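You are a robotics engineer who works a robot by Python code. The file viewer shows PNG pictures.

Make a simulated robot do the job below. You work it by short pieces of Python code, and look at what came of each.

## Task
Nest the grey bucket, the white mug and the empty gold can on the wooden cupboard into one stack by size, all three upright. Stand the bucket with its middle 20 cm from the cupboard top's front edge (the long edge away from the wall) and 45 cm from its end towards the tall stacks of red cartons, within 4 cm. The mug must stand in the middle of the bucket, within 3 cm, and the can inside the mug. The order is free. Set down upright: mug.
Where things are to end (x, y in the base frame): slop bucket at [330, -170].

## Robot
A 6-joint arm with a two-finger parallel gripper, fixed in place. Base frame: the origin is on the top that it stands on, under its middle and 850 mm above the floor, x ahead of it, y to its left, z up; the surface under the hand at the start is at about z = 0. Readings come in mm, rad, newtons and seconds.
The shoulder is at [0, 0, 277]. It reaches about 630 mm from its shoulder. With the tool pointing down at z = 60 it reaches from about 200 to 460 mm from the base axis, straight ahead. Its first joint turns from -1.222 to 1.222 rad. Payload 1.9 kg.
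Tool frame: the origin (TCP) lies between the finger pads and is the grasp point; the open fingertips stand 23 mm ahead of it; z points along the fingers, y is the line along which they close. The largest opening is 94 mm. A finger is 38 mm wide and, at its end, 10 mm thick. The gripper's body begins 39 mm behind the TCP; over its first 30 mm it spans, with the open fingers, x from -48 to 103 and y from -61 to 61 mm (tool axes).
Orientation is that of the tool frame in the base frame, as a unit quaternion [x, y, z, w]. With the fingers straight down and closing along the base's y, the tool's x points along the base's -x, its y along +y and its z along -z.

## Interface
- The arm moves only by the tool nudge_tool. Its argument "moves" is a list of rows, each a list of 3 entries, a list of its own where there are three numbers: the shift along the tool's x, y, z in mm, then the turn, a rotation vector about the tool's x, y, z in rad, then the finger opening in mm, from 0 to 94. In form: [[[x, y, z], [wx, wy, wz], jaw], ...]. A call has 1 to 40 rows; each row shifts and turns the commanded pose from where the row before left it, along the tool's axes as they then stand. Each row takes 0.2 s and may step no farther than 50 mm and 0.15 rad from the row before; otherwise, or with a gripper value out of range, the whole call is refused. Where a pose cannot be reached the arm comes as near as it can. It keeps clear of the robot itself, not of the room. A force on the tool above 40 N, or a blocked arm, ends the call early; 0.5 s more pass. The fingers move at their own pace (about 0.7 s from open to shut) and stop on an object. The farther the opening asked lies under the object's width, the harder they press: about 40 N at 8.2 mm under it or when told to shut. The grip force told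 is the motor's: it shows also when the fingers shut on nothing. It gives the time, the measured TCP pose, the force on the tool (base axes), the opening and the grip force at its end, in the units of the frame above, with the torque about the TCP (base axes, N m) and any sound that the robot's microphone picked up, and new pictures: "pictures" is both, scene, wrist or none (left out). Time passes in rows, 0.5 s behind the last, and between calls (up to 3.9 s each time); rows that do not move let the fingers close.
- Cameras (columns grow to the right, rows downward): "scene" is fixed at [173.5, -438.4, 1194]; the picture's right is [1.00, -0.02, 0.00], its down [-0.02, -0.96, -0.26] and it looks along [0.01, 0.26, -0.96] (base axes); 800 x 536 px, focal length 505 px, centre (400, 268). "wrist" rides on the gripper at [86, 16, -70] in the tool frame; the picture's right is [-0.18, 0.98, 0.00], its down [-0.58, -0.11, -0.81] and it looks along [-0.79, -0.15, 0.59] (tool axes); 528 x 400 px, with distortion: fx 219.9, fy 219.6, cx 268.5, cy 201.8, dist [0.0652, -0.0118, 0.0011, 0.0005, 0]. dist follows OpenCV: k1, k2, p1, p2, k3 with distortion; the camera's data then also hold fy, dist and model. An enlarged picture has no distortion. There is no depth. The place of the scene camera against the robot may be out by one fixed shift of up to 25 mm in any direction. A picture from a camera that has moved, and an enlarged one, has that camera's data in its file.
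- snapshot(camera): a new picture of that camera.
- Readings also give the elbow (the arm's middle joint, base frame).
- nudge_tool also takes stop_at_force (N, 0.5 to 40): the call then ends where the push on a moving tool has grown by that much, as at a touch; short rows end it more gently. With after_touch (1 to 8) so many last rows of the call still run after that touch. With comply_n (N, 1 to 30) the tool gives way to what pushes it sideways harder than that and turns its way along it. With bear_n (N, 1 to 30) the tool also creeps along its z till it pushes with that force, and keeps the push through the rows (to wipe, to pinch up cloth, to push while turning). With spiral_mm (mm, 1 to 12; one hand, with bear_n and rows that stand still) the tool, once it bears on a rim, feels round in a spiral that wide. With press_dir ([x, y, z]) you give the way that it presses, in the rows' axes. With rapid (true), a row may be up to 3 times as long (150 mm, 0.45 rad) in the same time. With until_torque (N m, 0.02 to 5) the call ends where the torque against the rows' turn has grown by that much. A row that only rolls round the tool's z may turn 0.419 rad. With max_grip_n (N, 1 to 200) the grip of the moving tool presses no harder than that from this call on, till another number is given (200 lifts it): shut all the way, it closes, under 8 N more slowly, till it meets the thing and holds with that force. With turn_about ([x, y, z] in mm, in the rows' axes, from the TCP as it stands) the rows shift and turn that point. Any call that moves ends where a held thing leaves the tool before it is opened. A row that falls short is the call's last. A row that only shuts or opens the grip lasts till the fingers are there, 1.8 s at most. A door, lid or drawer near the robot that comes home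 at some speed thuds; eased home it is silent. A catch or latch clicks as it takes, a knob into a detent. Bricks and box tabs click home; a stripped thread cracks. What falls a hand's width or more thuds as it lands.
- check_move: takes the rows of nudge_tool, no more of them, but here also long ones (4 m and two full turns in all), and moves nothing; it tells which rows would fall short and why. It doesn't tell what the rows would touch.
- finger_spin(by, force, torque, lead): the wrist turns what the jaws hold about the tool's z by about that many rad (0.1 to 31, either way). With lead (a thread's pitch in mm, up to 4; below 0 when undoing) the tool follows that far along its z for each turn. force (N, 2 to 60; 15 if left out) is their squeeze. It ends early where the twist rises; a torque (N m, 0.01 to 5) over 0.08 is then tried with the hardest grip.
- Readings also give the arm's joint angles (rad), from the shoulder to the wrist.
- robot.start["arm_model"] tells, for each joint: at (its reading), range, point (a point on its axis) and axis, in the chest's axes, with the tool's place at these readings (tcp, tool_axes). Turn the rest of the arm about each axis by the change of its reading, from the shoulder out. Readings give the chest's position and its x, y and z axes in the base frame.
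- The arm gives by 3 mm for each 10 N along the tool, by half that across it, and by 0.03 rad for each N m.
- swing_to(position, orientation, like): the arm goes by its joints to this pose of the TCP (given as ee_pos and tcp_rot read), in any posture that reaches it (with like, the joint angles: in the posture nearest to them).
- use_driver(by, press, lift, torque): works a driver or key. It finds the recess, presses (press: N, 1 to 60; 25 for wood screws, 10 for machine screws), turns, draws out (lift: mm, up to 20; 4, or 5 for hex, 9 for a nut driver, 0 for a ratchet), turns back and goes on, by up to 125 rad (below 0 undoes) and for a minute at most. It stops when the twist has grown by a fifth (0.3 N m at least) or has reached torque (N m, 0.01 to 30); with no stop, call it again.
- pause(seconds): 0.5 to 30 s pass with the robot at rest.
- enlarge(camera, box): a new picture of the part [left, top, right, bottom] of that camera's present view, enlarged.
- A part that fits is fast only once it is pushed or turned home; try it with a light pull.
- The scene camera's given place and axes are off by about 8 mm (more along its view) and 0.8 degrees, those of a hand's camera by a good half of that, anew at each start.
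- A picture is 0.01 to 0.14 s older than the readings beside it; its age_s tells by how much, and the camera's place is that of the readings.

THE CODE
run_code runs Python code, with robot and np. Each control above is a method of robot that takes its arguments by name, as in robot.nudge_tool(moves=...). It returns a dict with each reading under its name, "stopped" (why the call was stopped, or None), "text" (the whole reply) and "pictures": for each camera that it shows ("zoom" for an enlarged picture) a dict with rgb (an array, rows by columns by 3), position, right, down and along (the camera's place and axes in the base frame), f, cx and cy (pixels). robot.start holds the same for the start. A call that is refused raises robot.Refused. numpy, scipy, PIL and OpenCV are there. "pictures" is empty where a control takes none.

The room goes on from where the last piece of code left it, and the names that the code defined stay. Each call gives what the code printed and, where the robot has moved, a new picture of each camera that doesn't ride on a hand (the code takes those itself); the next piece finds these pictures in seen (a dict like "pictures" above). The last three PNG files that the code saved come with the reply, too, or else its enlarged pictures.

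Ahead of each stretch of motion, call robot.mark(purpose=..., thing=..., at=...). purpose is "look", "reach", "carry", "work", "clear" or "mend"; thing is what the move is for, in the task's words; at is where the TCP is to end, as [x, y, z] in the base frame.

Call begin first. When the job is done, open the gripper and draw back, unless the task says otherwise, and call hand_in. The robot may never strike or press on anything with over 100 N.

Request:
begin()

```text
The code runs in /workdir/runs/start0.
time: 0.0
ee_pos: [230.2, -153.2, 362.1]
tcp_rot: [0.0, 1.0, 0.0, 0.002]
wrist_force: [-0.2, -0.1, 0.4]
ft_torque: [0.02, 0.02, 0.0]
opening: 94.1
grasp_force: 0.1
joint angles: [0.592, 0.188, 0.0, 1.485, -0.545, 1.766, -1.138]
elbow: [60.6, -39.3, 523.4]
chest position: [-0.3, -0.4, 277.2]
chest axes: [[1.0, 0.0, 0.0], [0.0, 1.0, 0.0], [0.0, 0.0, 1.0]]
at 0 s; pictures: scene
```

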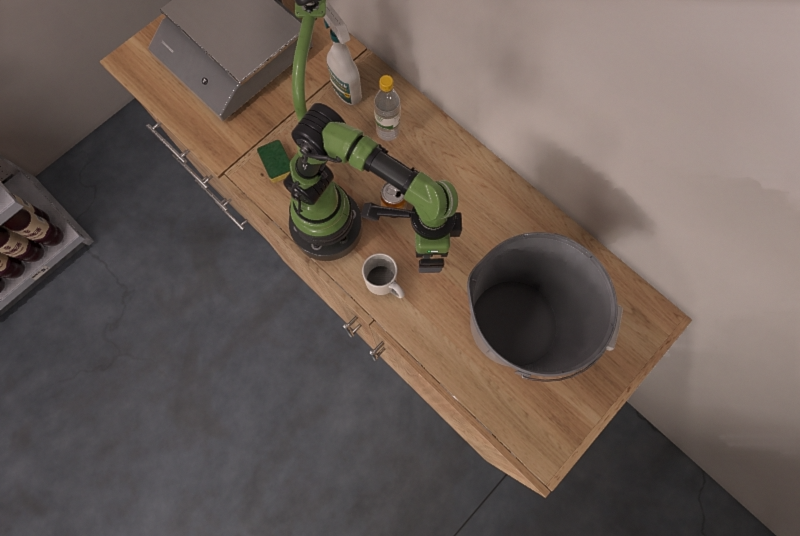

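```python
import json
from PIL import Image
s=robot.start
for k,v in s.items():
    if k!='pictures': print(k, v)
for k,p in s['pictures'].items():
    print(k,{a:b for a,b in p.items() if a!='rgb'})
w=robot.snapshot(camera='wrist')
print(w['text'])
Image.fromarray(w['pictures']['wrist']['rgb']).save('w0.png')
z=robot.enlarge(camera='scene',box=[340,160,480,310]); Image.fromarray(z['pictures']['zoom']['rgb']).save('z1.png');z1=z['pictures']['zoom']
print(z['text'])
z=robot.enlarge(camera='scene',box=[450,210,650,400]); Image.fromarray(z['pictures']['zoom']['rgb']).save('z2.png');z2=z['pictures']['zoom']
print({a:b for a,b in z2.items() if a!='rgb'})
```

```text
stopped None
text time: 0.0
ee_pos: [230.2, -153.2, 362.1]
tcp_rot: [0.0, 1.0, 0.0, 0.002]
wrist_force: [-0.2, -0.1, 0.4]
ft_torque: [0.02, 0.02, 0.0]
opening: 94.1
grasp_force: 0.1
joint angles: [0.592, 0.188, 0.0, 1.485, -0.545, 1.766, -1.138]
elbow: [60.6, -39.3, 523.4]
chest position: [-0.3, -0.4, 277.2]
chest axes: [[1.0, 0.0, 0.0], [0.0, 1.0, 0.0], [0.0, 0.0, 1.0]]
time 0.0
ee_pos [230.2, -153.2, 362.1]
tcp_rot [0.0, 1.0, 0.0, 0.002]
wrist_force [-0.2, -0.1, 0.4]
ft_torque [0.02, 0.02, 0.0]
opening 94.1
grasp_force 0.1
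joint angles [0.592, 0.188, 0.0, 1.485, -0.545, 1.766, -1.138]
elbow [60.6, -39.3, 523.4]
chest position [-0.3, -0.4, 277.2]
chest axes [[1.0, 0.0, 0.0], [0.0, 1.0, 0.0], [0.0, 0.0, 1.0]]
arm_model {'at': [0.59097, 0.18815, 0.0, 1.4858, -0.54384, 1.7654, -1.13813], 'range': [[-1.18682, 1.18682], [-1.46608, 2.05949], [0.0, 0.0], [0.03491, 2.56563], [-2.86234, 2.86234], [-2.86234, 2.86234], [-3.00197, 3.00197]], 'point': [[0.0, 0.0, -107.0], [0.0, 0.0, 0.0], [12.0, -8.1, 75.9], [59.9, -40.2, 248.5], [115.5, -77.5, 266.1], [229.1, -153.7, 251.9], [229.3, -153.7, 191.9]], 'axis': [[0.0, 0.0, -1.0], [0.5572, 0.8304, 0.0], [0.0, 0.0, 0.0], [0.5572, 0.8304, 0.0], [0.826, -0.5542, -0.103], [0.7877, 0.3639, -0.4972], [0.0033, 0.0011, -1.0]], 'slides': [False, False, False, False, False, False, False], 'tcp': [229.7, -153.6, 84.9], 'tool_axes': [[-1.0, -0.0003, -0.0033], [-0.0003, 1.0, 0.0011], [0.0033, 0.0011, -1.0]]}
scene {'position': array([ 173.5, -438.4, 1194. ]), 'right': array([ 0.9997, -0.0236,  0.    ]), 'down': array([-0.0228, -0.9647, -0.2625]), 'along': array([ 0.0062,  0.2624, -0.9649]), 'f': 505.3, 'cx': 400.0, 'cy': 268.0, 'age_s': 0.065}
wrist {'position': array([ 143.8, -137.8,  430.2]), 'right': array([0.1839, 0.983 , 0.0015]), 'down': array([ 0.5791, -0.1096,  0.8079]), 'along': array([ 0.7942, -0.1476, -0.5893]), 'f': 219.9, 'cx': 268.5, 'cy': 201.8, 'fy': 219.6, 'dist': array([ 0.0652, -0.0118,  0.0011,  0.0005,  0.    ]), 'model': 'radial', 'age_s': 0.046}
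taken
3.57 times; it has an f, cx and cy of its own
{'position': array([ 173.5, -438.4, 1194. ]), 'right': array([ 0.9997, -0.0236,  0.    ]), 'down': array([-0.0228, -0.9647, -0.2625]), 'along': array([ 0.0062,  0.2624, -0.9649]), 'f': 1425.5, 'cx': -23.2, 'cy': 163.6, 'age_s': 0.065}
at 0 s; pictures: w0.png, z1.png, z2.png
```

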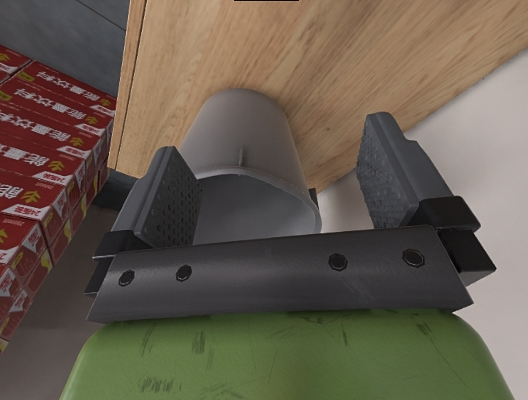

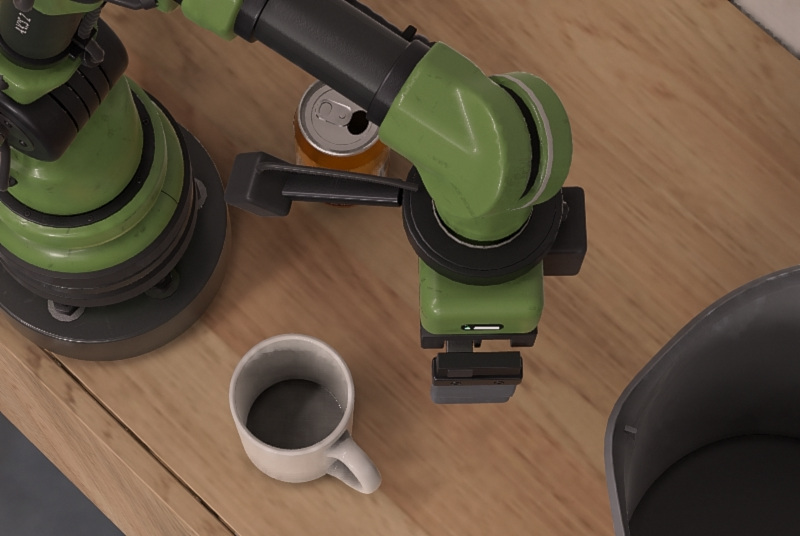

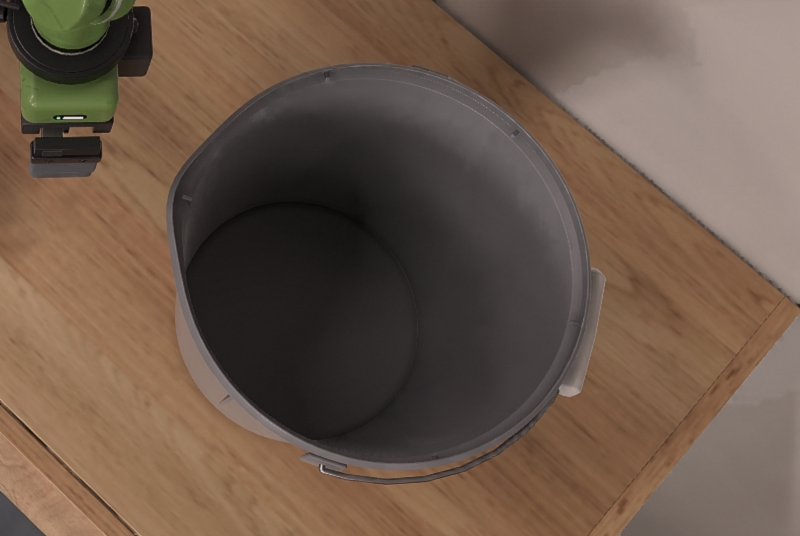

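```python
import cv2
from scipy.spatial.transform import Rotation as Rot
def ray(p,u,v):
    if 'dist' in p and p.get('dist') is not None:
        K=np.array([[p['f'],0,p['cx']],[0,p.get('fy',p['f']),p['cy']],[0,0,1]])
        x,y=cv2.undistortPoints(np.array([[[u,v]]],float),K,np.array(p['dist']))[0,0]
    else:
        x=(u-p['cx'])/p['f'];y=(v-p['cy'])/p['f']
    d=np.array(p['along'])+x*np.array(p['right'])+y*np.array(p['down'])
    return np.array(p['position'],float),d
def atz(p,u,v,z):
    o,d=ray(p,u,v); return o+d*(z-o[2])/d[2]
def proj(p,P):
    P=np.atleast_2d(P)-np.array(p['position'])
    c=np.stack([P@np.array(p['right']),P@np.array(p['down']),P@np.array(p['along'])],1)
    if 'dist' in p and p.get('dist') is not None:
        K=np.array([[p['f'],0,p['cx']],[0,p.get('fy',p['f']),p['cy']],[0,0,1]])
        return cv2.projectPoints(c,np.zeros(3),np.zeros(3),K,np.array(p['dist']))[0][:,0]
    return np.stack([p['cx']+p['f']*c[:,0]/c[:,2],p['cy']+p['f']*c[:,1]/c[:,2]],1)
S0=s['pictures']['scene'];W0=w['pictures']['wrist']
for n,uv in dict(cornerFR=(548,496),cornerBR=(691,320),cornerFL=(101,61),frontmid=(222,176),backmid=(365,50)).items():
    print(n,atz(S0,*uv,0))
print(proj(S0,[[0,0,0],[330,-170,0]]))
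def zoom(cam,box,name):
    z=robot.enlarge(camera=cam,box=box)['pictures']['zoom']; Image.fromarray(z['rgb']).save(name); return z
zm=zoom('scene',[345,240,425,310],'zm.png')
zc=zoom('scene',[360,170,430,225],'zc.png')
zb=zoom('wrist',[150,60,370,260],'zb.png')
for z in (zm,zc,zb): print(z['f'],z['cx'],z['cy'],z['rgb'].shape)
```

```text
cornerFR [ 491.71024158 -636.56683509    0.        ]
cornerBR [ 871.15571826 -258.40279904    0.        ]
cornerFL [-628.67411683  496.84290859    0.        ]
frontmid [-271.50831764  142.72067808    0.        ]
backmid [ 98.9025947  515.27439319   0.        ]
[[326.64497733 225.87593156]
 [461.99894807 289.03459429]]
3869.2 514.9 214.4 (536, 800, 3)
4924.4 448.7 955.1 (536, 800, 3)
445.8 280.6 281.6 (399, 528, 3)
at 0 s; pictures: zm.png, zc.png, zb.png
```

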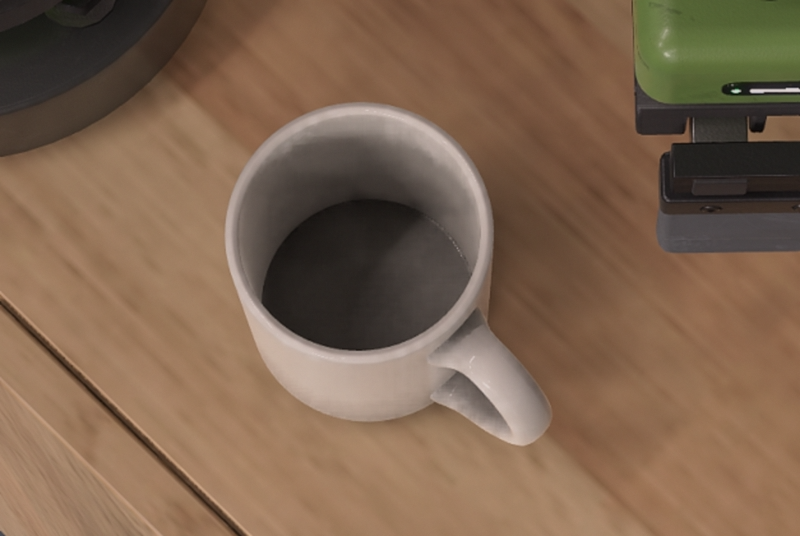

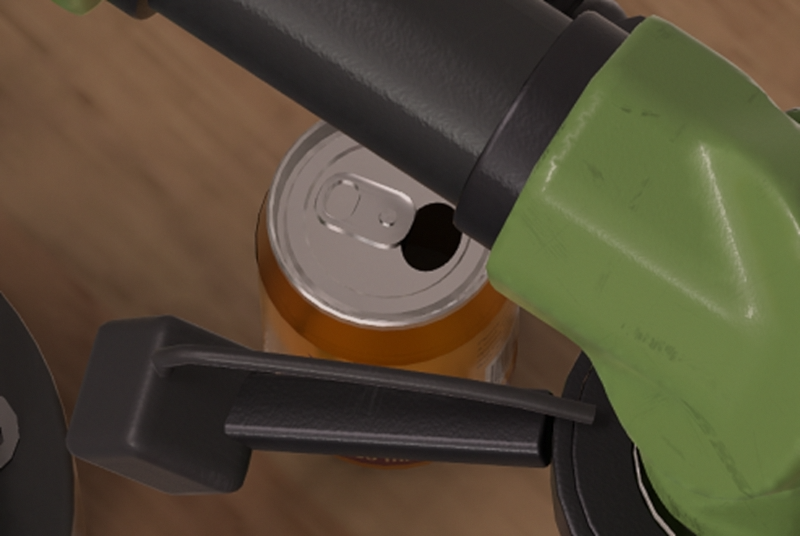

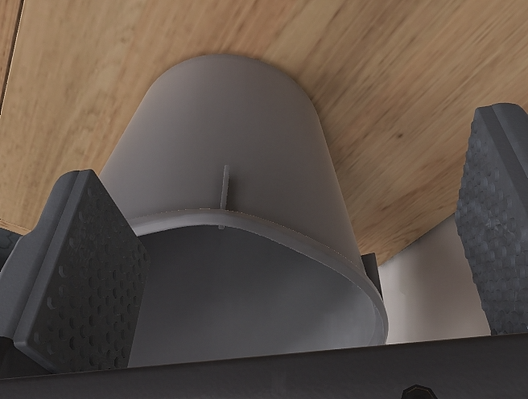

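```python
from scipy.optimize import least_squares
def circ(p,pts,z):
    P=np.array([atz(p,u,v,z)[:2] for u,v in pts])
    A=np.c_[2*P,np.ones(len(P))];x=np.linalg.lstsq(A,(P**2).sum(1),rcond=None)[0]
    r=np.sqrt(x[2]+x[0]**2+x[1]**2)
    return np.round([x[0],x[1],r,np.std(np.linalg.norm(P-x[:2],axis=1))],1)
brim=[(328,66),(400,65),(470,88),(530,131),(572,195),(591,270),(582,345),(545,407),(490,448),(435,467),(370,468),(290,441),(230,392),(270,88)]
bbot=[(190,262),(230,218),(290,202),(350,218),(400,265),(419,330),(405,385),(365,425),(325,439)]
for z in (0,5,10): print('bot',z,circ(z2,bbot,z))
for z in (200,220,240,260,280): print('rim',z,circ(z2,brim,z))
mrim=[(360,101),(226,232),(493,232),(358,364),(265,139),(454,139),(264,326),(453,326)]
mbot=[(262,360),(300,402),(360,422),(420,408)]
for z in (80,90,100,110): print('mug',z,circ(zm,mrim,z))
print('mugbot',circ(zm,mbot,3))
mi=[(263,290),(290,232),(330,206),(370,199),(420,212),(455,243),(470,275)]
print('mugin',circ(zm,mi,6))
cr=[(320,123),(283,163),(267,220),(285,278),(325,314),(380,329),(440,316),(484,280)]
for z in (90,100,115,122): print('can',z,circ(zc,cr,z))
print(atz(zc,385,465,0),atz(zc,257,240,100),atz(zc,519,320,80))
base=[(228,220),(215,170),(190,132),(214,276),(175,315),(120,340),(70,341),(20,322)]
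for z in (10,20,30): print('base',z,circ(z1,base,z))
baseb=[(205,305),(170,338),(130,355),(85,360),(45,350)]
print(circ(z1,baseb,0))
# fingers
tcp=np.array(s['ee_pos'])
print(proj(z1,[tcp+[19,-57,-23],tcp+[-19,-57,-23],tcp+[19,-47,-23],tcp+[-19,-47,-23],[143.8,-137.8,430.2]]))
for n,uv in dict(near=(222,54),l=(152,88),r=(310,97),a=(185,61),b=(270,66)).items(): print(n,atz(zb,*uv,0))
print(circ(zb,[(222,54),(152,88),(308,94),(185,61),(270,65)],0))
```

```text
bot 0 [ 448.4 -255.9  101.6    0.5]
bot 5 [ 447.2 -256.7  101.1    0.5]
bot 10 [ 446.1 -257.5  100.7    0.5]
rim 200 [ 4.666e+02 -2.447e+02  1.471e+02  3.000e-01]
rim 220 [ 4.607e+02 -2.486e+02  1.441e+02  3.000e-01]
rim 240 [ 4.548e+02 -2.525e+02  1.412e+02  3.000e-01]
rim 260 [ 4.489e+02 -2.564e+02  1.382e+02  3.000e-01]
rim 280 [ 4.430e+02 -2.603e+02  1.352e+02  3.000e-01]
mug 80 [ 134.2 -139.6   40.2    0.3]
mug 90 [ 134.5 -142.3   39.9    0.3]
mug 100 [ 134.9 -144.9   39.5    0.3]
mug 110 [ 135.2 -147.6   39.2    0.3]
mugbot [ 1.332e+02 -1.444e+02  3.660e+01  1.000e-01]
mugin [ 1.339e+02 -1.425e+02  3.340e+01  1.000e-01]
can 90 [169.8  47.5  29.1   0.2]
can 100 [169.8  43.1  28.8   0.2]
can 115 [169.9  36.5  28.4   0.2]
can 122 [169.9  33.4  28.2   0.2]
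[1.67824227e+02 1.78414445e+01 2.27373675e-13] [138.78826865  37.79523112 100.        ] [201.51266542  24.02563866  80.        ]
base 10 [-1.4  8.2 90.   0.9]
base 20 [ 0.1  4.4 89.2  0.9]
base 30 [ 1.6  0.6 88.5  0.8]
[-1.4 -0.7 90.1  0.2]
[[507.67188657 391.08228693]
 [430.20528811 392.85130547]
 [506.7682261  371.44844474]
 [429.53039341 373.20702241]
 [282.87207704 189.30074953]]
near [ 347.47430346 -232.6272098     0.        ]
l [ 367.75913139 -313.2353263     0.        ]
r [ 407.64130106 -155.21228839    0.        ]
a [ 347.37732982 -270.05355822    0.        ]
b [ 367.56144257 -189.58255765    0.        ]
[ 4.498e+02 -2.502e+02  1.037e+02  4.000e-01]
at 0 s; pictures: none, as the robot has not moved
```

```python
am=s['arm_model']; Q0=np.array(am['at']); PT=np.array(am['point'])+[0,0,277.2]; AX=np.array(am['axis']); TC0=np.array(am['tcp'])+[0,0,277.2]; R00=np.array(am['tool_axes']).T
RNG=np.array(am['range']); JI=[0,1,3,4,5,6]
def fk(q,full=False):
    R=np.eye(3);t=np.zeros(3);fr=[]
    for i in range(7):
        if i!=2:
            a=AX[i]/np.linalg.norm(AX[i]);Ri=Rot.from_rotvec(a*(q[i]-Q0[i])).as_matrix()
            t=t+R@(PT[i]-Ri@PT[i]);R=R@Ri
        fr.append((R.copy(),t.copy()))
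    if full: return fr
    return R@TC0+t,R@R00
def ik(p,R,q0):
    q=np.array(q0,float)
    def f(x):
        q[JI]=x;pp,RR=fk(q)
        return np.r_[pp-p,200*Rot.from_matrix(RR@R.T).as_rotvec(),0.3*(x-np.array(q0)[JI])]
    r=least_squares(f,np.clip(q[JI],RNG[JI,0]+1e-4,RNG[JI,1]-1e-4),bounds=(RNG[JI,0],RNG[JI,1]))
    q[JI]=r.x;return q.copy(),np.linalg.norm(r.fun[:6])
def ori(phi,tilt=0,roll=0):
    # phi: heading of tool x (deg); tilt>0: fingers lean toward tool +x (wrist goes away from the camera side)
    c,s_=np.cos(np.radians(phi)),np.sin(np.radians(phi))
    x=np.array([c,s_,0]);z=np.array([0,0,-1.]);y=np.cross(z,x)
    return np.c_[x,y,z]@Rot.from_euler('y',tilt,degrees=True).as_matrix()@Rot.from_euler('x',roll,degrees=True).as_matrix()
last=s
def pose(r=None):
    r=r or last
    return np.array(r['ee_pos'],float),Rot.from_quat(r['tcp_rot']).as_matrix()
def torows(p0,R0,seq):
    rows=[]
    for p,R,j in seq:
        rows.append([(R0.T@(np.array(p)-p0)).tolist(),Rot.from_matrix(R0.T@R).as_rotvec().tolist(),float(j)]);p0,R0=np.array(p,float),R
    return rows
def chk(seq):
    r=robot.check_move(moves=torows(*pose(),seq));return r['text']
for t in (0,6,10,14,20):
  for phi in (194,215,240):
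    R=ori(phi,t);g=np.array([170,43,103.])
    q,e=ik(g,R,[ -0.25,0.6,0,2.4,0,0.3,0])
    print(t,phi,np.round(q,2),round(e,1),'|',chk([(g-70*R[:,2],R,94),(g,R,94)]))
```

```text
0 194 [-0.25  0.62  0.    2.57  0.01 -0.02  0.01] 7.5 | would fall short: row 2 (row 2: joint 3 at its end (1 is at the shoulder); short by 59.0 mm and 0.0 rad; no clear posture reaches the last pose from here; it does with the tool turned by [-0.227, 0.14, 0.0] rad about the base axes)
0 215 [-0.25  0.62  0.    2.57  0.   -0.02 -0.36] 7.5 | would fall short: row 2 (row 2: joint 3 at its end (1 is at the shoulder); short by 59.0 mm and 0.0 rad; no clear posture reaches the last pose from here; it does with the tool turned by [-0.262, 0.052, 0.0] rad about the base axes)
0 240 [-0.25  0.62  0.    2.57  0.   -0.02 -0.79] 7.5 | would fall short: row 2 (row 2: joint 3 at its end (1 is at the shoulder); short by 64.0 mm and 0.0 rad; no clear posture reaches the last pose from here; it does with the tool turned by [-0.227, 0.122, 0.0] rad about the base axes)
6 194 [-0.25  0.63  0.    2.53 -0.02  0.11 -0.03] 0.0 | every row is in reach
6 215 [-0.28  0.63  0.    2.53 -0.42  0.1   0.03] 0.0 | every row is in reach
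6 240 [-0.31  0.62  0.    2.55 -1.03  0.1   0.25] 0.0 | every row is in reach
10 194 [-0.25  0.64  0.    2.47 -0.06  0.24 -0.06] 0.0 | every row is in reach
10 215 [-0.3   0.64  0.    2.48 -0.33  0.23 -0.09] 0.0 | every row is in reach
10 240 [-0.35  0.64  0.    2.51 -0.75  0.2  -0.04] 0.0 | every row is in reach
14 194 [-0.25  0.66  0.    2.41 -0.09  0.36 -0.09] 0.0 | every row is in reach
14 215 [-0.31  0.66  0.    2.42 -0.33  0.35 -0.14] 0.0 | every row is in reach
14 240 [-0.39  0.65  0.    2.46 -0.68  0.31 -0.13] 0.0 | every row is in reach
20 194 [-0.25  0.7   0.    2.32 -0.14  0.54 -0.14] 0.0 | every row is in reach
20 215 [-0.34  0.7   0.    2.34 -0.35  0.52 -0.2 ] 0.0 | every row is in reach
20 240 [-0.44  0.69  0.    2.39 -0.65  0.46 -0.2 ] 0.0 | every row is in reach
at 0 s; pictures: scene
```

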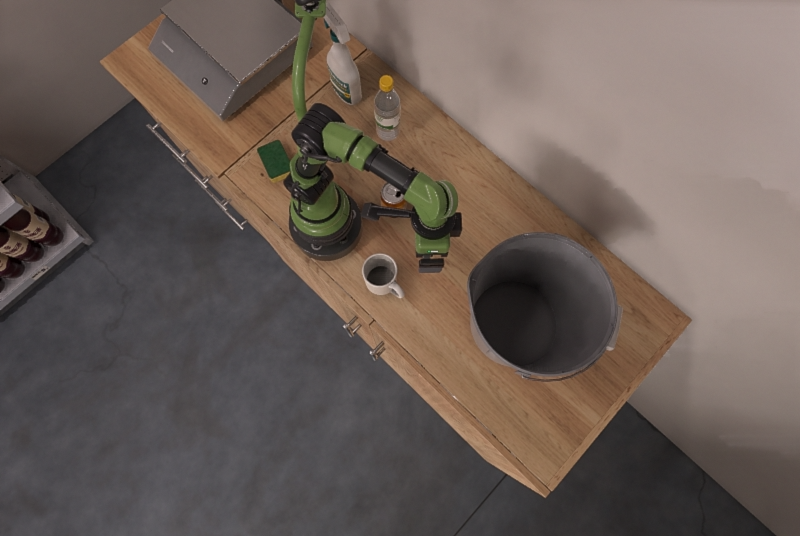

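```python
from scipy.interpolate import PchipInterpolator, CubicSpline
def getang(R):
    y=R[:,1];phi=np.degrees(np.arctan2(y[1],y[0]))+90
    phi%=360
    def f(a): return Rot.from_matrix(ori(*a).T@R).as_rotvec()
    return least_squares(f,[phi,0,0]).x
def plan(wps,step=35,astep=6.5,start=None,jaw0=None):
    # wps: (x,y,z,phi,tilt,roll,jaw); smooth path from the present pose
    p0,R0=start or pose()
    W=np.array([np.r_[p0,getang(R0),wps[0][6] if jaw0 is None else jaw0]]+[np.array(w_,float) for w_ in wps])
    W[0,3]+=360*np.round((W[1,3]-W[0,3])/360)
    def cost(D): return np.maximum(np.maximum(np.linalg.norm(D[:,:3],axis=1)/step,np.linalg.norm(D[:,3:6],axis=1)/astep),1e-6)
    t=np.r_[0,np.cumsum(cost(np.diff(W,axis=0)))]
    sp=PchipInterpolator(t,W);tt=np.linspace(0,t[-1],400);D=sp(tt)
    L=np.r_[0,np.cumsum(cost(np.diff(D,axis=0)))]
    n=int(np.ceil(L[-1]+1.2));v=np.ones(n)
    if n>=4: v[0]=.55;v[-2]=.8;v[-1]=.45
    u=np.cumsum(v)/v.sum()*L[-1]
    X=sp(np.interp(u,L,tt))
    return [(x[:3],ori(*x[3:6]),float(np.clip(x[6],0,94))) for x in X]
def go(seq,**k):
    global last
    r=robot.nudge_tool(moves=torows(*pose(),seq),**k);last=r
    print(r['text']);print('angles',np.round(getang(pose()[1]),1),'aim',np.round(seq[-1][0],1));return r
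keys=[(172,43,175,194,10),(170,43,103,194,10),(172,43,215,194,10),(192,-55,225,164,10),(134.5,-143,215,133,10),(134.5,-143,118,133,10),(150,-140,300,150,5),(371,-144,320,215,0),(371,-144,245,215,0),(320,-40,245,190,0),(320,-40,320,190,0),(134,-143,310,180,0),(134,-143,200,180,0),(134,-143,80,180,0),(134,-143,390,180,0),(345,-175,390,180,0),(345,-175,88,180,0)]
q=np.array(s['joint angles']);sq=[]
for k in keys:
    R=ori(k[3],k[4]);q,e=ik(np.array(k[:3],float),R,q);print(k,np.round(q,2),round(e,1));sq.append((np.array(k[:3],float),R,94))
print(chk(sq))
sp_=[(270,88),(230,120),(200,148),(180,170),(170,192),(168,220),(171,255),(180,300),(200,350),(230,392)]
for u,v in sp_:
    P=atz(z2,u,v,262)[:2]-[448.3,-256.8];print(round(np.degrees(np.arctan2(P[1],P[0]))%360),round(np.linalg.norm(P),1))
zr=zoom('scene',[460,225,540,300],'zr.png')
```

```text
(172, 43, 175, 194, 10) [-0.25  0.31  0.    2.41 -0.18  0.68 -0.18] 0.0
(170, 43, 103, 194, 10) [-0.25  0.64  0.    2.47 -0.06  0.24 -0.06] 0.0
(172, 43, 215, 194, 10) [-0.25  0.16  0.    2.34 -0.25  0.95 -0.25] 0.0
(192, -55, 225, 164, 10) [ 0.28  0.2   0.    2.21 -0.28  1.05 -0.28] 0.0
(134.5, -143, 215, 133, 10) [ 0.82  0.22  0.    2.25 -0.26  0.98 -0.26] 0.0
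(134.5, -143, 118, 133, 10) [ 0.82  0.59  0.    2.36 -0.1   0.41 -0.1 ] 0.0
(150, -140, 300, 150, 5) [ 0.74  0.01  0.    2.02 -0.42  1.41 -0.61] 0.0
(371, -144, 320, 215, 0) [ 0.37  0.78  0.    0.69 -0.69  2.06 -1.67] 0.0
(371, -144, 245, 215, 0) [ 0.37  0.77  0.    1.08 -0.45  1.53 -1.43] 0.0
(320, -40, 245, 190, 0) [ 0.12  0.46  0.    1.66 -0.33  1.2  -0.63] 0.0
(320, -40, 320, 190, 0) [ 0.12  0.39  0.    1.4  -0.48  1.62 -0.78] 0.0
(134, -143, 310, 180, 0) [ 0.82 -0.09  0.    2.08 -0.39  1.37 -1.2 ] 0.0
(134, -143, 200, 180, 0) [ 0.82  0.18  0.    2.41 -0.16  0.64 -0.98] 0.0
(134, -143, 80, 180, 0) [ 0.82  0.74  0.    2.5   0.03 -0.12 -0.79] 0.0
(134, -143, 390, 180, 0) [ 0.82 -0.12  0.    1.71 -0.6   1.89 -1.42] 0.0
(345, -175, 390, 180, 0) [ 0.47  0.84  0.    0.22 -1.25  2.81 -1.72] 12.3
(345, -175, 88, 180, 0) [ 0.47  1.03  0.    1.38 -0.22  0.85 -0.69] 0.0
would fall short: row 16 (row 16: the arm is stretched; short by 21.0 mm and 0.0 rad; another posture of the arm reaches the last pose)
119 137.8
134 137.0
146 141.2
154 146.2
161 147.5
168 144.7
178 141.1
190 139.1
205 138.5
218 137.9
at 0 s; pictures: scene, zr.png
```

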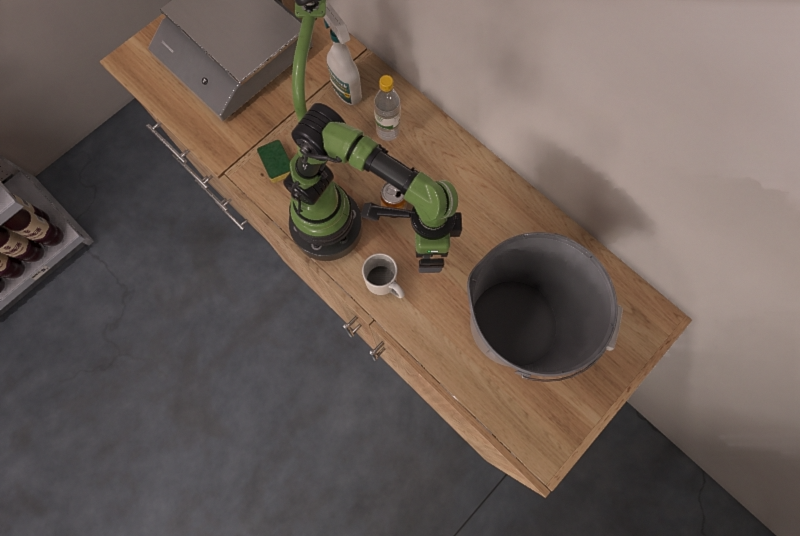

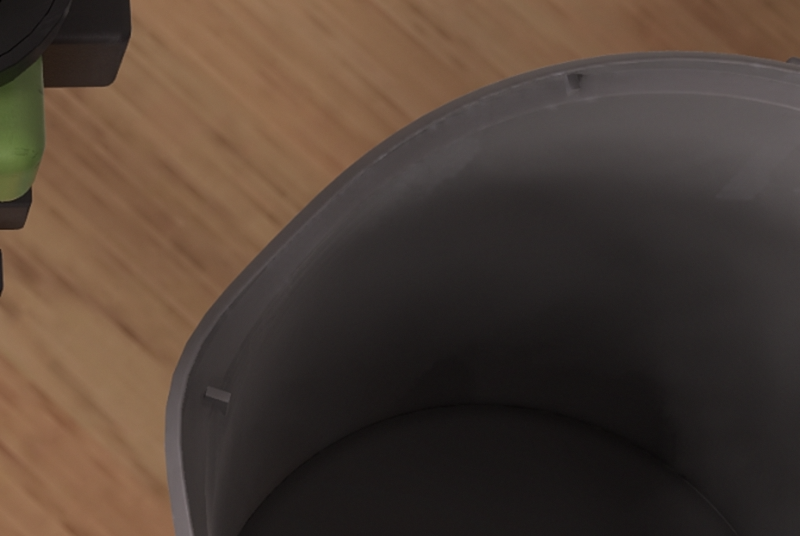

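```python
robot.mark(purpose='reach',thing='empty gold can',at=[172,43,105])
sq=plan([(215,-30,275,188,6,0,94),(174,42,178,194,9,0,94)],step=40)
print(len(sq),chk(sq))
r=go(sq,pictures='both');W1=r['pictures']['wrist'];S1=r['pictures']['scene']
Image.fromarray(W1['rgb']).resize((1056,800),Image.LANCZOS).save('w1.png')
zc1=zoom('scene',[360,170,430,225],'zc1.png')
print(proj(W1,[[170,43,100],[170,43,0]]))
```

```text
9 every row is in reach
time: 2.5
ee_pos: [174.4, 44.2, 177.9]
tcp_rot: [-0.121, 0.989, -0.012, -0.08]
wrist_force: [-0.5, 0.3, 0.4]
ft_torque: [0.0, 0.01, 0.01]
opening: 94.1
grasp_force: 0.1
joint angles: [-0.244, 0.298, 0.0, 2.405, -0.183, 0.695, -0.173]
elbow: [97.3, 25.4, 513.9]
joints allow a turn about the tool's z of: [3.142, -2.793]
chest position: [-0.3, -0.4, 277.2]
chest axes: [[1.0, 0.0, 0.0], [0.0, 1.0, 0.0], [0.0, 0.0, 1.0]]
angles [193.9   9.3   0.3] aim [174.  42. 178.]
[[271.02826791 118.06338203]
 [273.37135088  76.05992728]]
at 2 s; pictures: scene, w1.png, zc1.png
```

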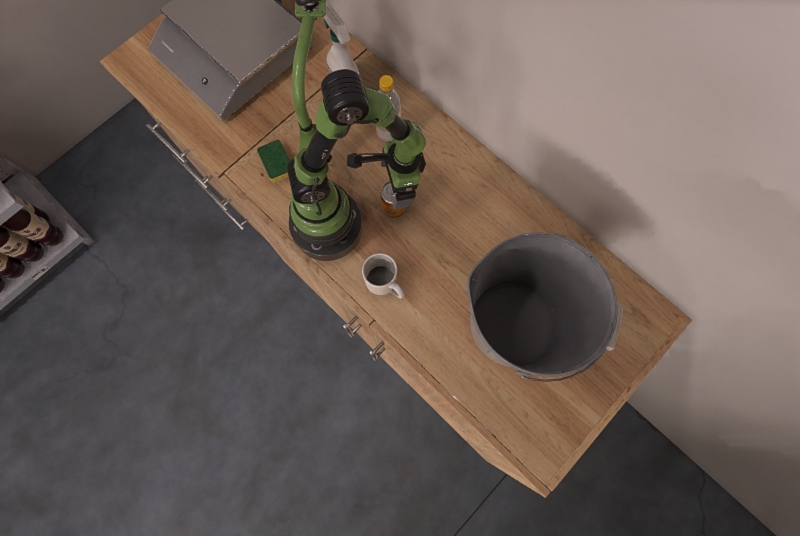

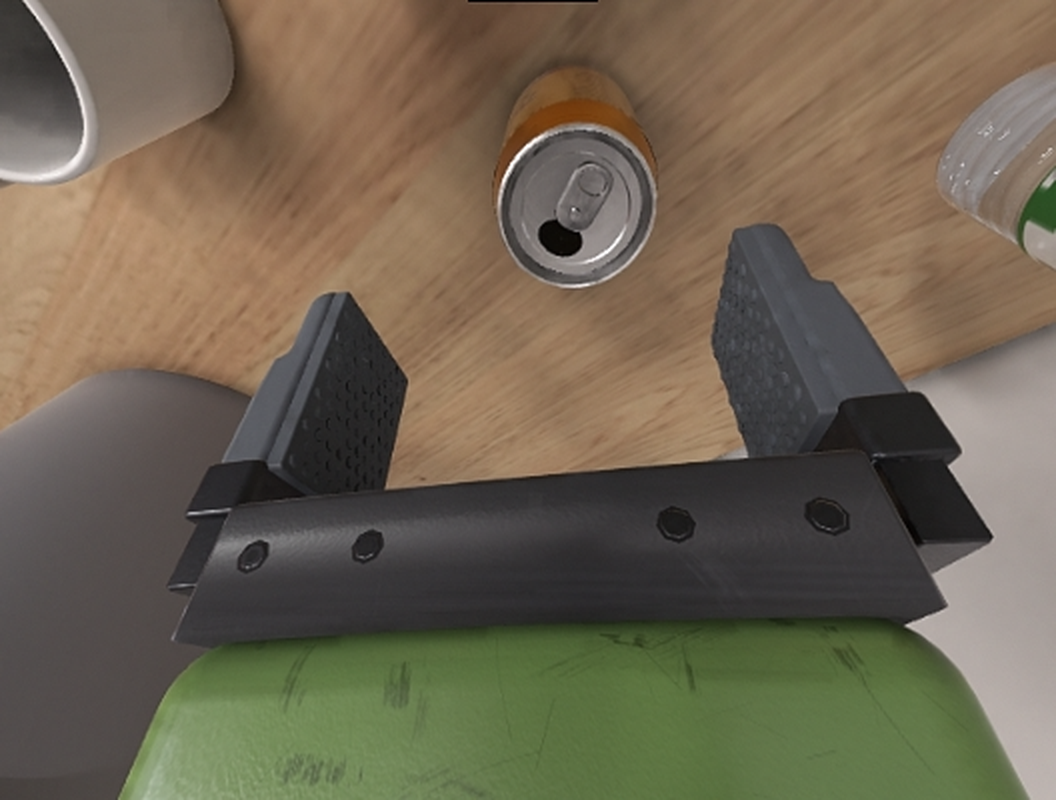

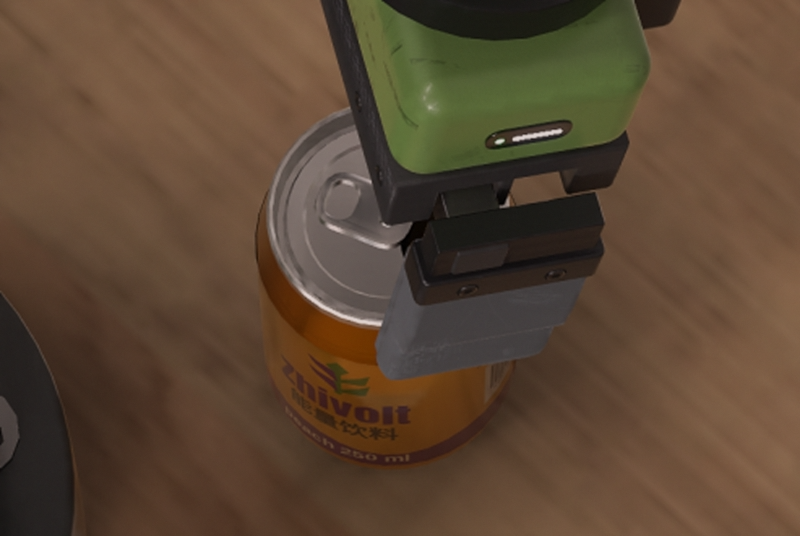

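```python
zw=zoom('wrist',[205,20,370,155],'zw.png');zwm=zoom('wrist',[0,0,140,106],'zwm.png')
Image.fromarray(zw['rgb']).resize((zw['rgb'].shape[1]*2,zw['rgb'].shape[0]*2),Image.LANCZOS).save('zw.png')
Image.fromarray(zwm['rgb']).resize((zwm['rgb'].shape[1]*2,zwm['rgb'].shape[0]*2),Image.LANCZOS).save('zwm.png')
for z in (zw,zwm): print({a:b for a,b in z.items() if a!='rgb'},z['rgb'].shape)
p,R=pose()
print(proj(zc1,[p+R@[19,-57,23],p+R@[-19,-57,23]]))
print(2*proj(W1,[p+R@[19,-47,23],p+R@[-19,-47,23],p+R@[19,47,23],p+R@[-19,47,23]]))
```

```text
{'position': array([ 98.8,  42. , 260.3]), 'right': array([-0.0604,  0.9977, -0.0322]), 'down': array([0.7088, 0.0655, 0.7024]), 'along': array([ 0.7029,  0.0196, -0.711 ]), 'f': 676.7, 'cx': 207.2, 'cy': 541.4, 'age_s': 0.038} (399, 528, 3)
{'position': array([ 98.8,  42. , 260.3]), 'right': array([-0.0604,  0.9977, -0.0322]), 'down': array([0.7088, 0.0655, 0.7024]), 'along': array([ 0.7029,  0.0196, -0.711 ]), 'f': 861.8, 'cx': 995.8, 'cy': 752.4, 'age_s': 0.038} (399, 528, 3)
[[372.97402944 356.4411597 ]
 [532.85220399 326.07155374]]
[[348.96259478 295.34894333]
 [409.68032088 384.328623  ]
 [723.16716838 235.21310735]
 [703.19267848 347.69657476]]
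at 2 s; pictures: zw.png, zwm.png
```

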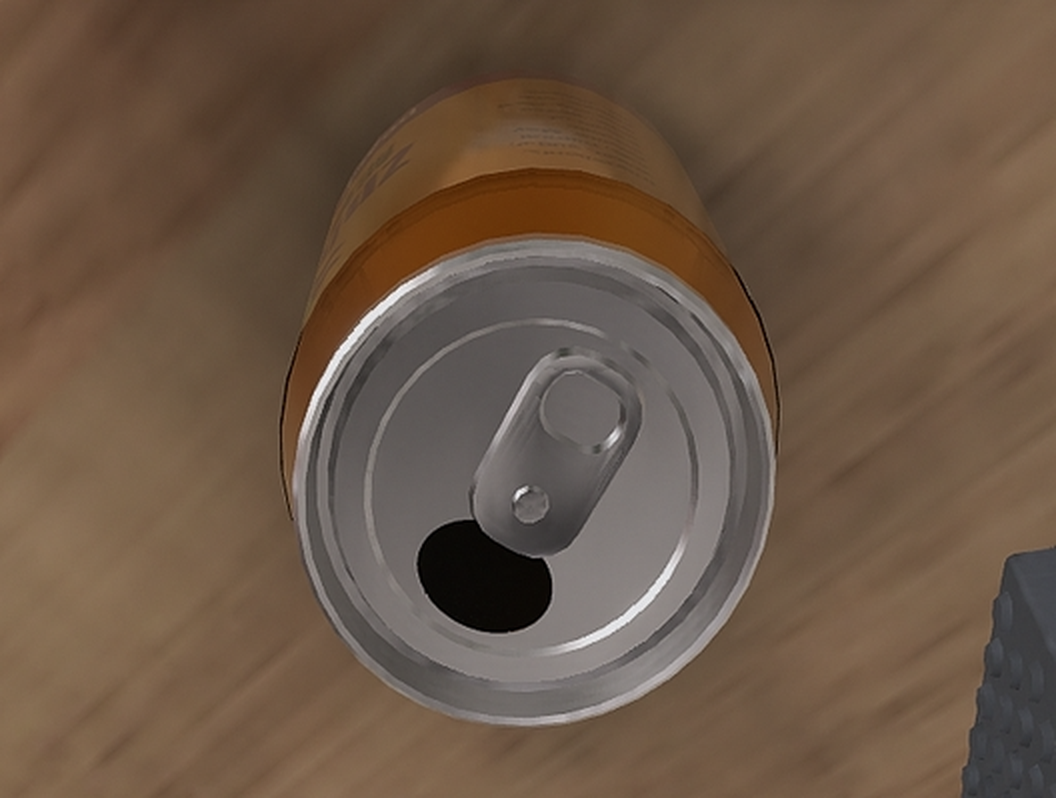

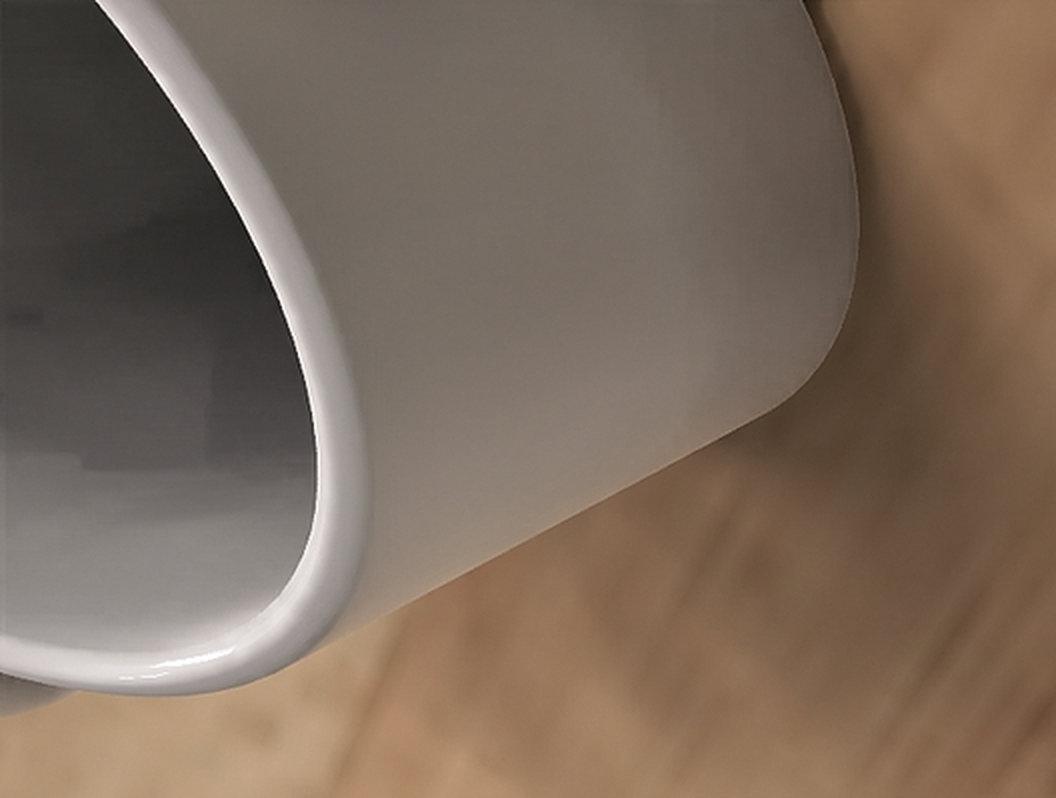

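```python
h=lambda L:[(u/2,v/2) for u,v in L]
crw=h([(535,235),(400,283),(318,380),(293,500),(325,625),(420,705),(535,727),(660,686),(750,580),(777,460),(745,345),(660,265)])
csh=h([(535,168),(430,196),(345,268),(300,335),(280,440),(640,191),(735,268),(772,350),(779,410)])
cbw=h([(530,72),(440,90),(385,135),(620,95),(670,145)])
for z in (84,88,92,96): print('top',z,circ(zw,crw,z),circ(zc,cr,z))
cshs=[(256,240),(262,205),(265,290),(290,330),(330,357),(370,365)]
for z in (72,76,80,84): print('sh',z,circ(zw,csh,z),circ(zc1,cshs,z))
cbs=[(272,410),(300,444),(340,464),(390,471),(440,460),(480,435),(505,400)]
for z in (3,6,9): print('b',z,circ(zw,cbw,z),circ(zc1,cbs,z))
mw=h([(175,0),(250,135),(320,280),(362,400),(372,500),(350,600),(300,658),(230,688),(150,697),(60,688)])
mwi=h([(96,0),(170,100),(240,215),(295,340),(317,450),(312,540),(275,605),(200,640),(120,650),(40,643)])
mwb=h([(805,0),(840,90),(858,190),(855,280),(835,345),(800,390)])
mri=[(360,114),(238,232),(481,232),(358,351),(274,149),(445,149),(273,316),(445,316)]
for z in (84,88,92,96,100): print('mug',z,circ(zwm,mw,z),circ(zwm,mwi,z),circ(zm,mrim,z),circ(zm,mri,z))
print(circ(zwm,mwb,4))
```

```text
top 84 [168.5  55.6  31.1   0.2] [169.8  50.2  29.2   0.2]
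top 88 [166.9  55.3  30.3   0.2] [169.8  48.4  29.1   0.2]
top 92 [165.3  55.   29.6   0.2] [169.8  46.6  29.    0.2]
top 96 [163.7  54.7  28.9   0.2] [169.8  44.9  28.9   0.2]
sh 72 [1.666e+02 5.520e+01 3.320e+01 1.000e-01] [169.3  47.8  31.9   0.3]
sh 76 [1.651e+02 5.490e+01 3.250e+01 1.000e-01] [169.3  46.   31.8   0.3]
sh 80 [1.637e+02 5.470e+01 3.180e+01 1.000e-01] [169.3  44.3  31.7   0.3]
sh 84 [1.622e+02 5.440e+01 3.110e+01 1.000e-01] [169.3  42.6  31.6   0.3]
b 3 [166.4  55.2  33.    0.2] [168.6  49.1  34.2   0.2]
b 6 [165.6  55.   32.6   0.2] [168.7  47.8  34.1   0.2]
b 9 [164.8  54.8  32.2   0.2] [168.7  46.6  34.    0.2]
mug 84 [ 131.1 -150.    44.2    0.3] [ 133.1 -148.3   37.6    0.2] [ 134.3 -140.6   40.1    0.3] [ 134.3 -140.8   36.2    0.2]
mug 88 [ 130.3 -145.6   43.2    0.3] [ 1.324e+02 -1.440e+02  3.680e+01  1.000e-01] [ 134.4 -141.7   40.     0.3] [ 134.5 -141.8   36.1    0.2]
mug 92 [ 129.6 -141.3   42.2    0.3] [ 1.316e+02 -1.397e+02  3.590e+01  1.000e-01] [ 134.6 -142.8   39.8    0.3] [ 134.6 -142.9   35.9    0.2]
mug 96 [ 128.9 -136.9   41.2    0.3] [ 1.308e+02 -1.354e+02  3.510e+01  1.000e-01] [ 134.7 -143.9   39.7    0.3] [ 134.8 -144.    35.8    0.2]
mug 100 [ 128.1 -132.6   40.2    0.3] [ 1.300e+02 -1.311e+02  3.420e+01  1.000e-01] [ 134.9 -144.9   39.5    0.3] [ 134.9 -145.    35.7    0.2]
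[ 1.302e+02 -1.391e+02  3.920e+01  1.000e-01]
at 2 s; pictures: none, as the robot has not moved
```

```python
zk=zoom('scene',[270,120,440,270],'zk.png')
im=zk['rgb'].copy()
def draw(im,p,c,r_,z,col):
    a=np.linspace(0,2*np.pi,90);P=np.c_[c[0]+r_*np.cos(a),c[1]+r_*np.sin(a),np.full(90,z)]
    cv2.polylines(im,[np.round(proj(p,P)*8).astype(np.int32)],True,col,1,cv2.LINE_AA,3)
draw(im,zk,(3,-6),50,200,(255,0,0));draw(im,zk,(3,-6),60,150,(0,255,255))
Image.fromarray(im).save('zk.png')
print(proj(zk,W1['position']))
```

```text
[[409.50378128 147.83652162]]
at 2 s; pictures: zk.png
```

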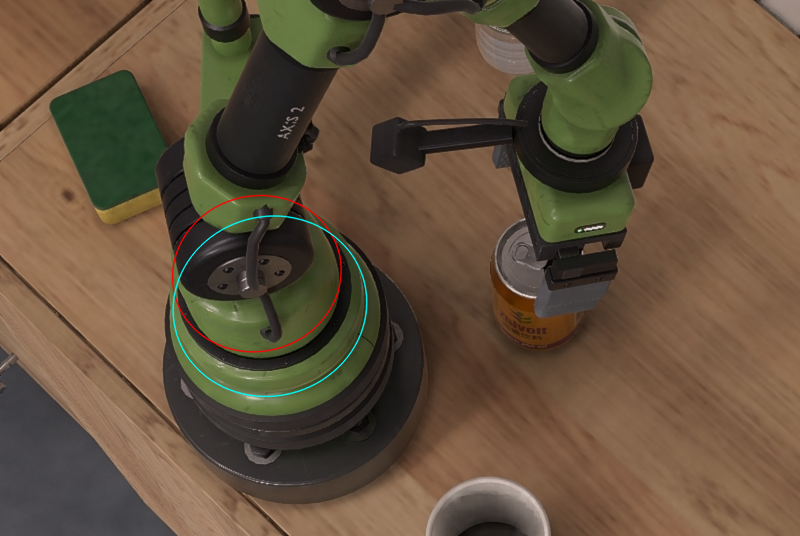

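```python
CAN=np.array([165.8,54.3]);Rg=ori(191,7.5)
g=np.r_[CAN,86.0]-17*Rg[:,2];print(g,g+23*Rg[:,2])
robot.mark(purpose='reach',thing='empty gold can',at=g.round().tolist())
sq=plan([(g[0]+2,g[1],135,191,7.8,0,84),(*g,191,7.5,0,76)],step=22,jaw0=94)
print(len(sq),chk(sq))
r=go(sq,pictures='both',max_grip_n=12);W2=r['pictures']['wrist']
def show(p,name,circles=(),k=2):
    im=np.array(Image.fromarray(p['rgb']).resize((p['rgb'].shape[1]*k,p['rgb'].shape[0]*k),Image.LANCZOS))
    for c,r_,z,col in circles:
        a=np.linspace(0,2*np.pi,120);P=np.c_[c[0]+r_*np.cos(a),c[1]+r_*np.sin(a),np.full(120,z)]
        ok=(P-p['position'])@np.array(p['along'])>0.35*np.linalg.norm(P-p['position'],axis=1)
        for uv in (proj(p,P)*k)[ok]: cv2.circle(im,(int(round(uv[0])),int(round(uv[1]))),1,col,-1)
    Image.fromarray(im).save(name)
show(W2,'w2.png',[(CAN,29.4,92,(255,0,0)),(CAN,32.4,76,(0,255,0))])
zc2=zoom('scene',[340,150,450,240],'zc2.png')
```

```text
[167.97817699  54.72339472 102.85456264] [165.03123165  54.15056657  80.05133083]
5 every row is in reach
time: 4.5
ee_pos: [171.7, 52.6, 114.8]
tcp_rot: [-0.074, 0.996, 0.013, -0.054]
wrist_force: [1.6, 0.4, 28.8]
ft_torque: [1.28, -0.18, 0.0]
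opening: 76.4
grasp_force: 0.8
joint angles: [-0.255, 0.571, 0.0, 2.506, 0.213, 0.202, -0.206]
elbow: [154.9, 39.0, 481.2]
joints allow a turn about the tool's z of: [3.142, -2.967]
chest position: [-0.3, -0.4, 277.2]
chest axes: [[1.0, 0.0, 0.0001], [0.0, 1.0, 0.0001], [-0.0001, -0.0001, 1.0]]
angles [188.6   6.1  -2. ] aim [168.   54.7 102.9]
at 4 s; pictures: scene, w2.png, zc2.png
```

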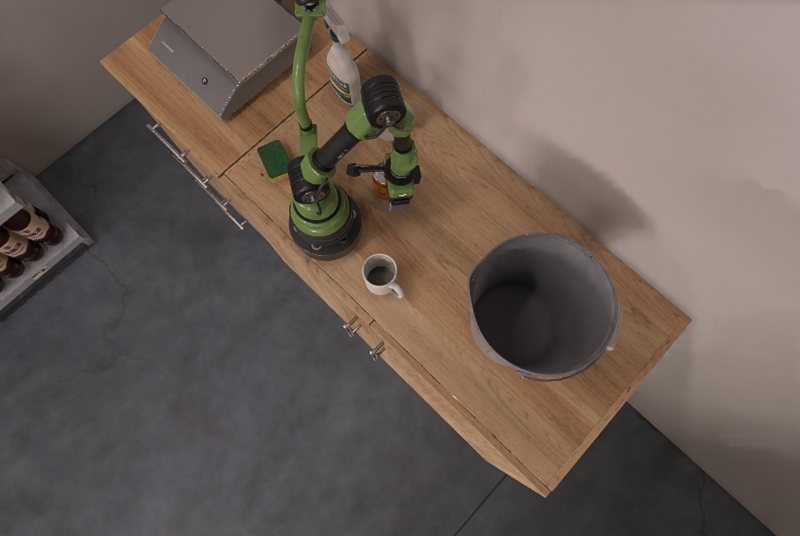

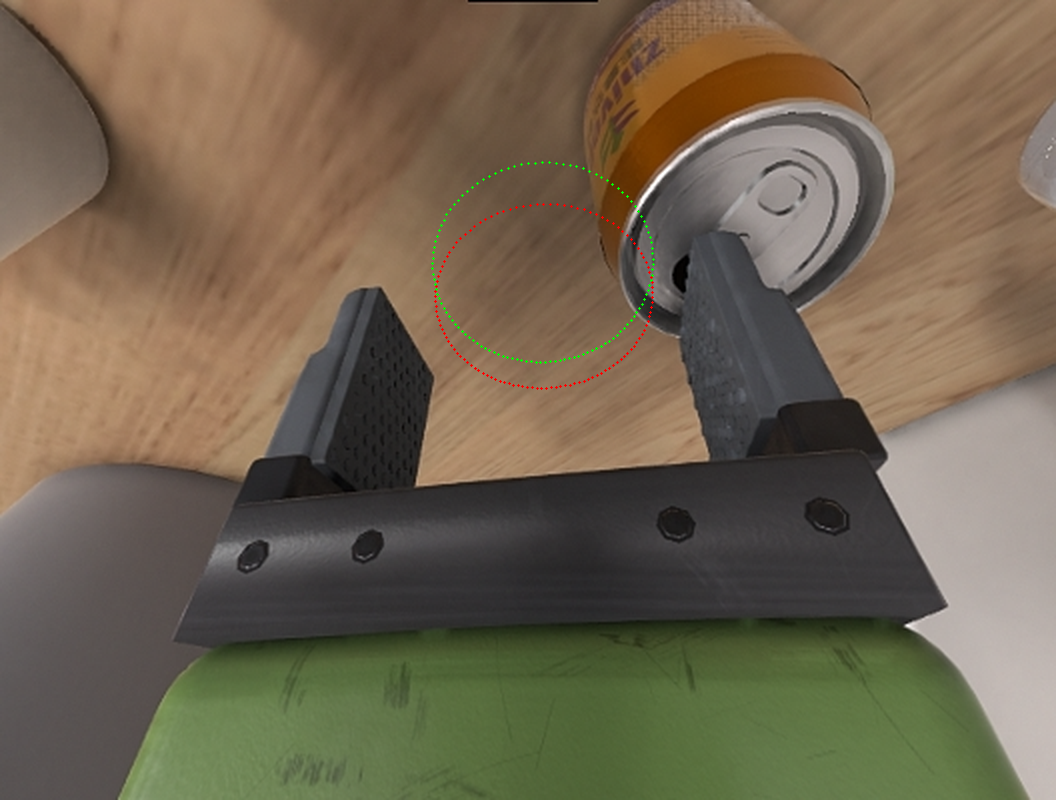

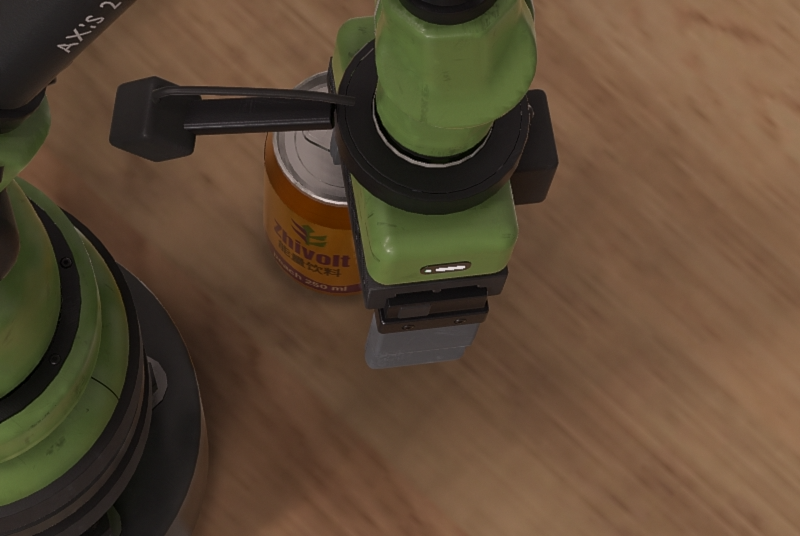

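```python
c2=h([(800,100),(730,118),(660,175),(622,250),(630,300),(665,333),(850,108),(885,140),(893,190),(870,250),(820,300)])
print('can now',circ(W2,c2,91))
p,R=pose()
robot.mark(purpose='mend',thing='empty gold can',at=[170,54,140])
up=(R.T@np.array([0,0,1.]))
r=robot.nudge_tool(moves=[[(up*d).tolist(),[0,0,0],76] for d in (14,14,8)],pictures='both');last=r;print(r['text'],getang(pose()[1]))
W3=r['pictures']['wrist'];show(W3,'w3.png',[(circ(W2,c2,91)[:2],29.4,91,(255,0,0))])
zc3=zoom('scene',[340,150,450,240],'zc3.png')
```

```text
can now [150.  104.3  29.8   0.2]
time: 5.5
ee_pos: [168.0, 55.3, 139.2]
tcp_rot: [-0.098, 0.993, -0.004, -0.063]
wrist_force: [1.0, 0.2, 0.2]
ft_torque: [-0.01, 0.03, 0.0]
opening: 76.2
grasp_force: 0.1
joint angles: [-0.297, 0.45, 0.0, 2.492, -0.045, 0.374, -0.042]
elbow: [130.9, 42.5, 498.7]
joints allow a turn about the tool's z of: [2.967, -2.967]
chest position: [-0.3, -0.4, 277.2]
chest axes: [[1.0, 0.0, 0.0], [0.0, 1.0, 0.0], [0.0, 0.0, 1.0]] [191.28872098   7.23548169  -0.25444903]
at 6 s; pictures: scene, w3.png, zc3.png
```

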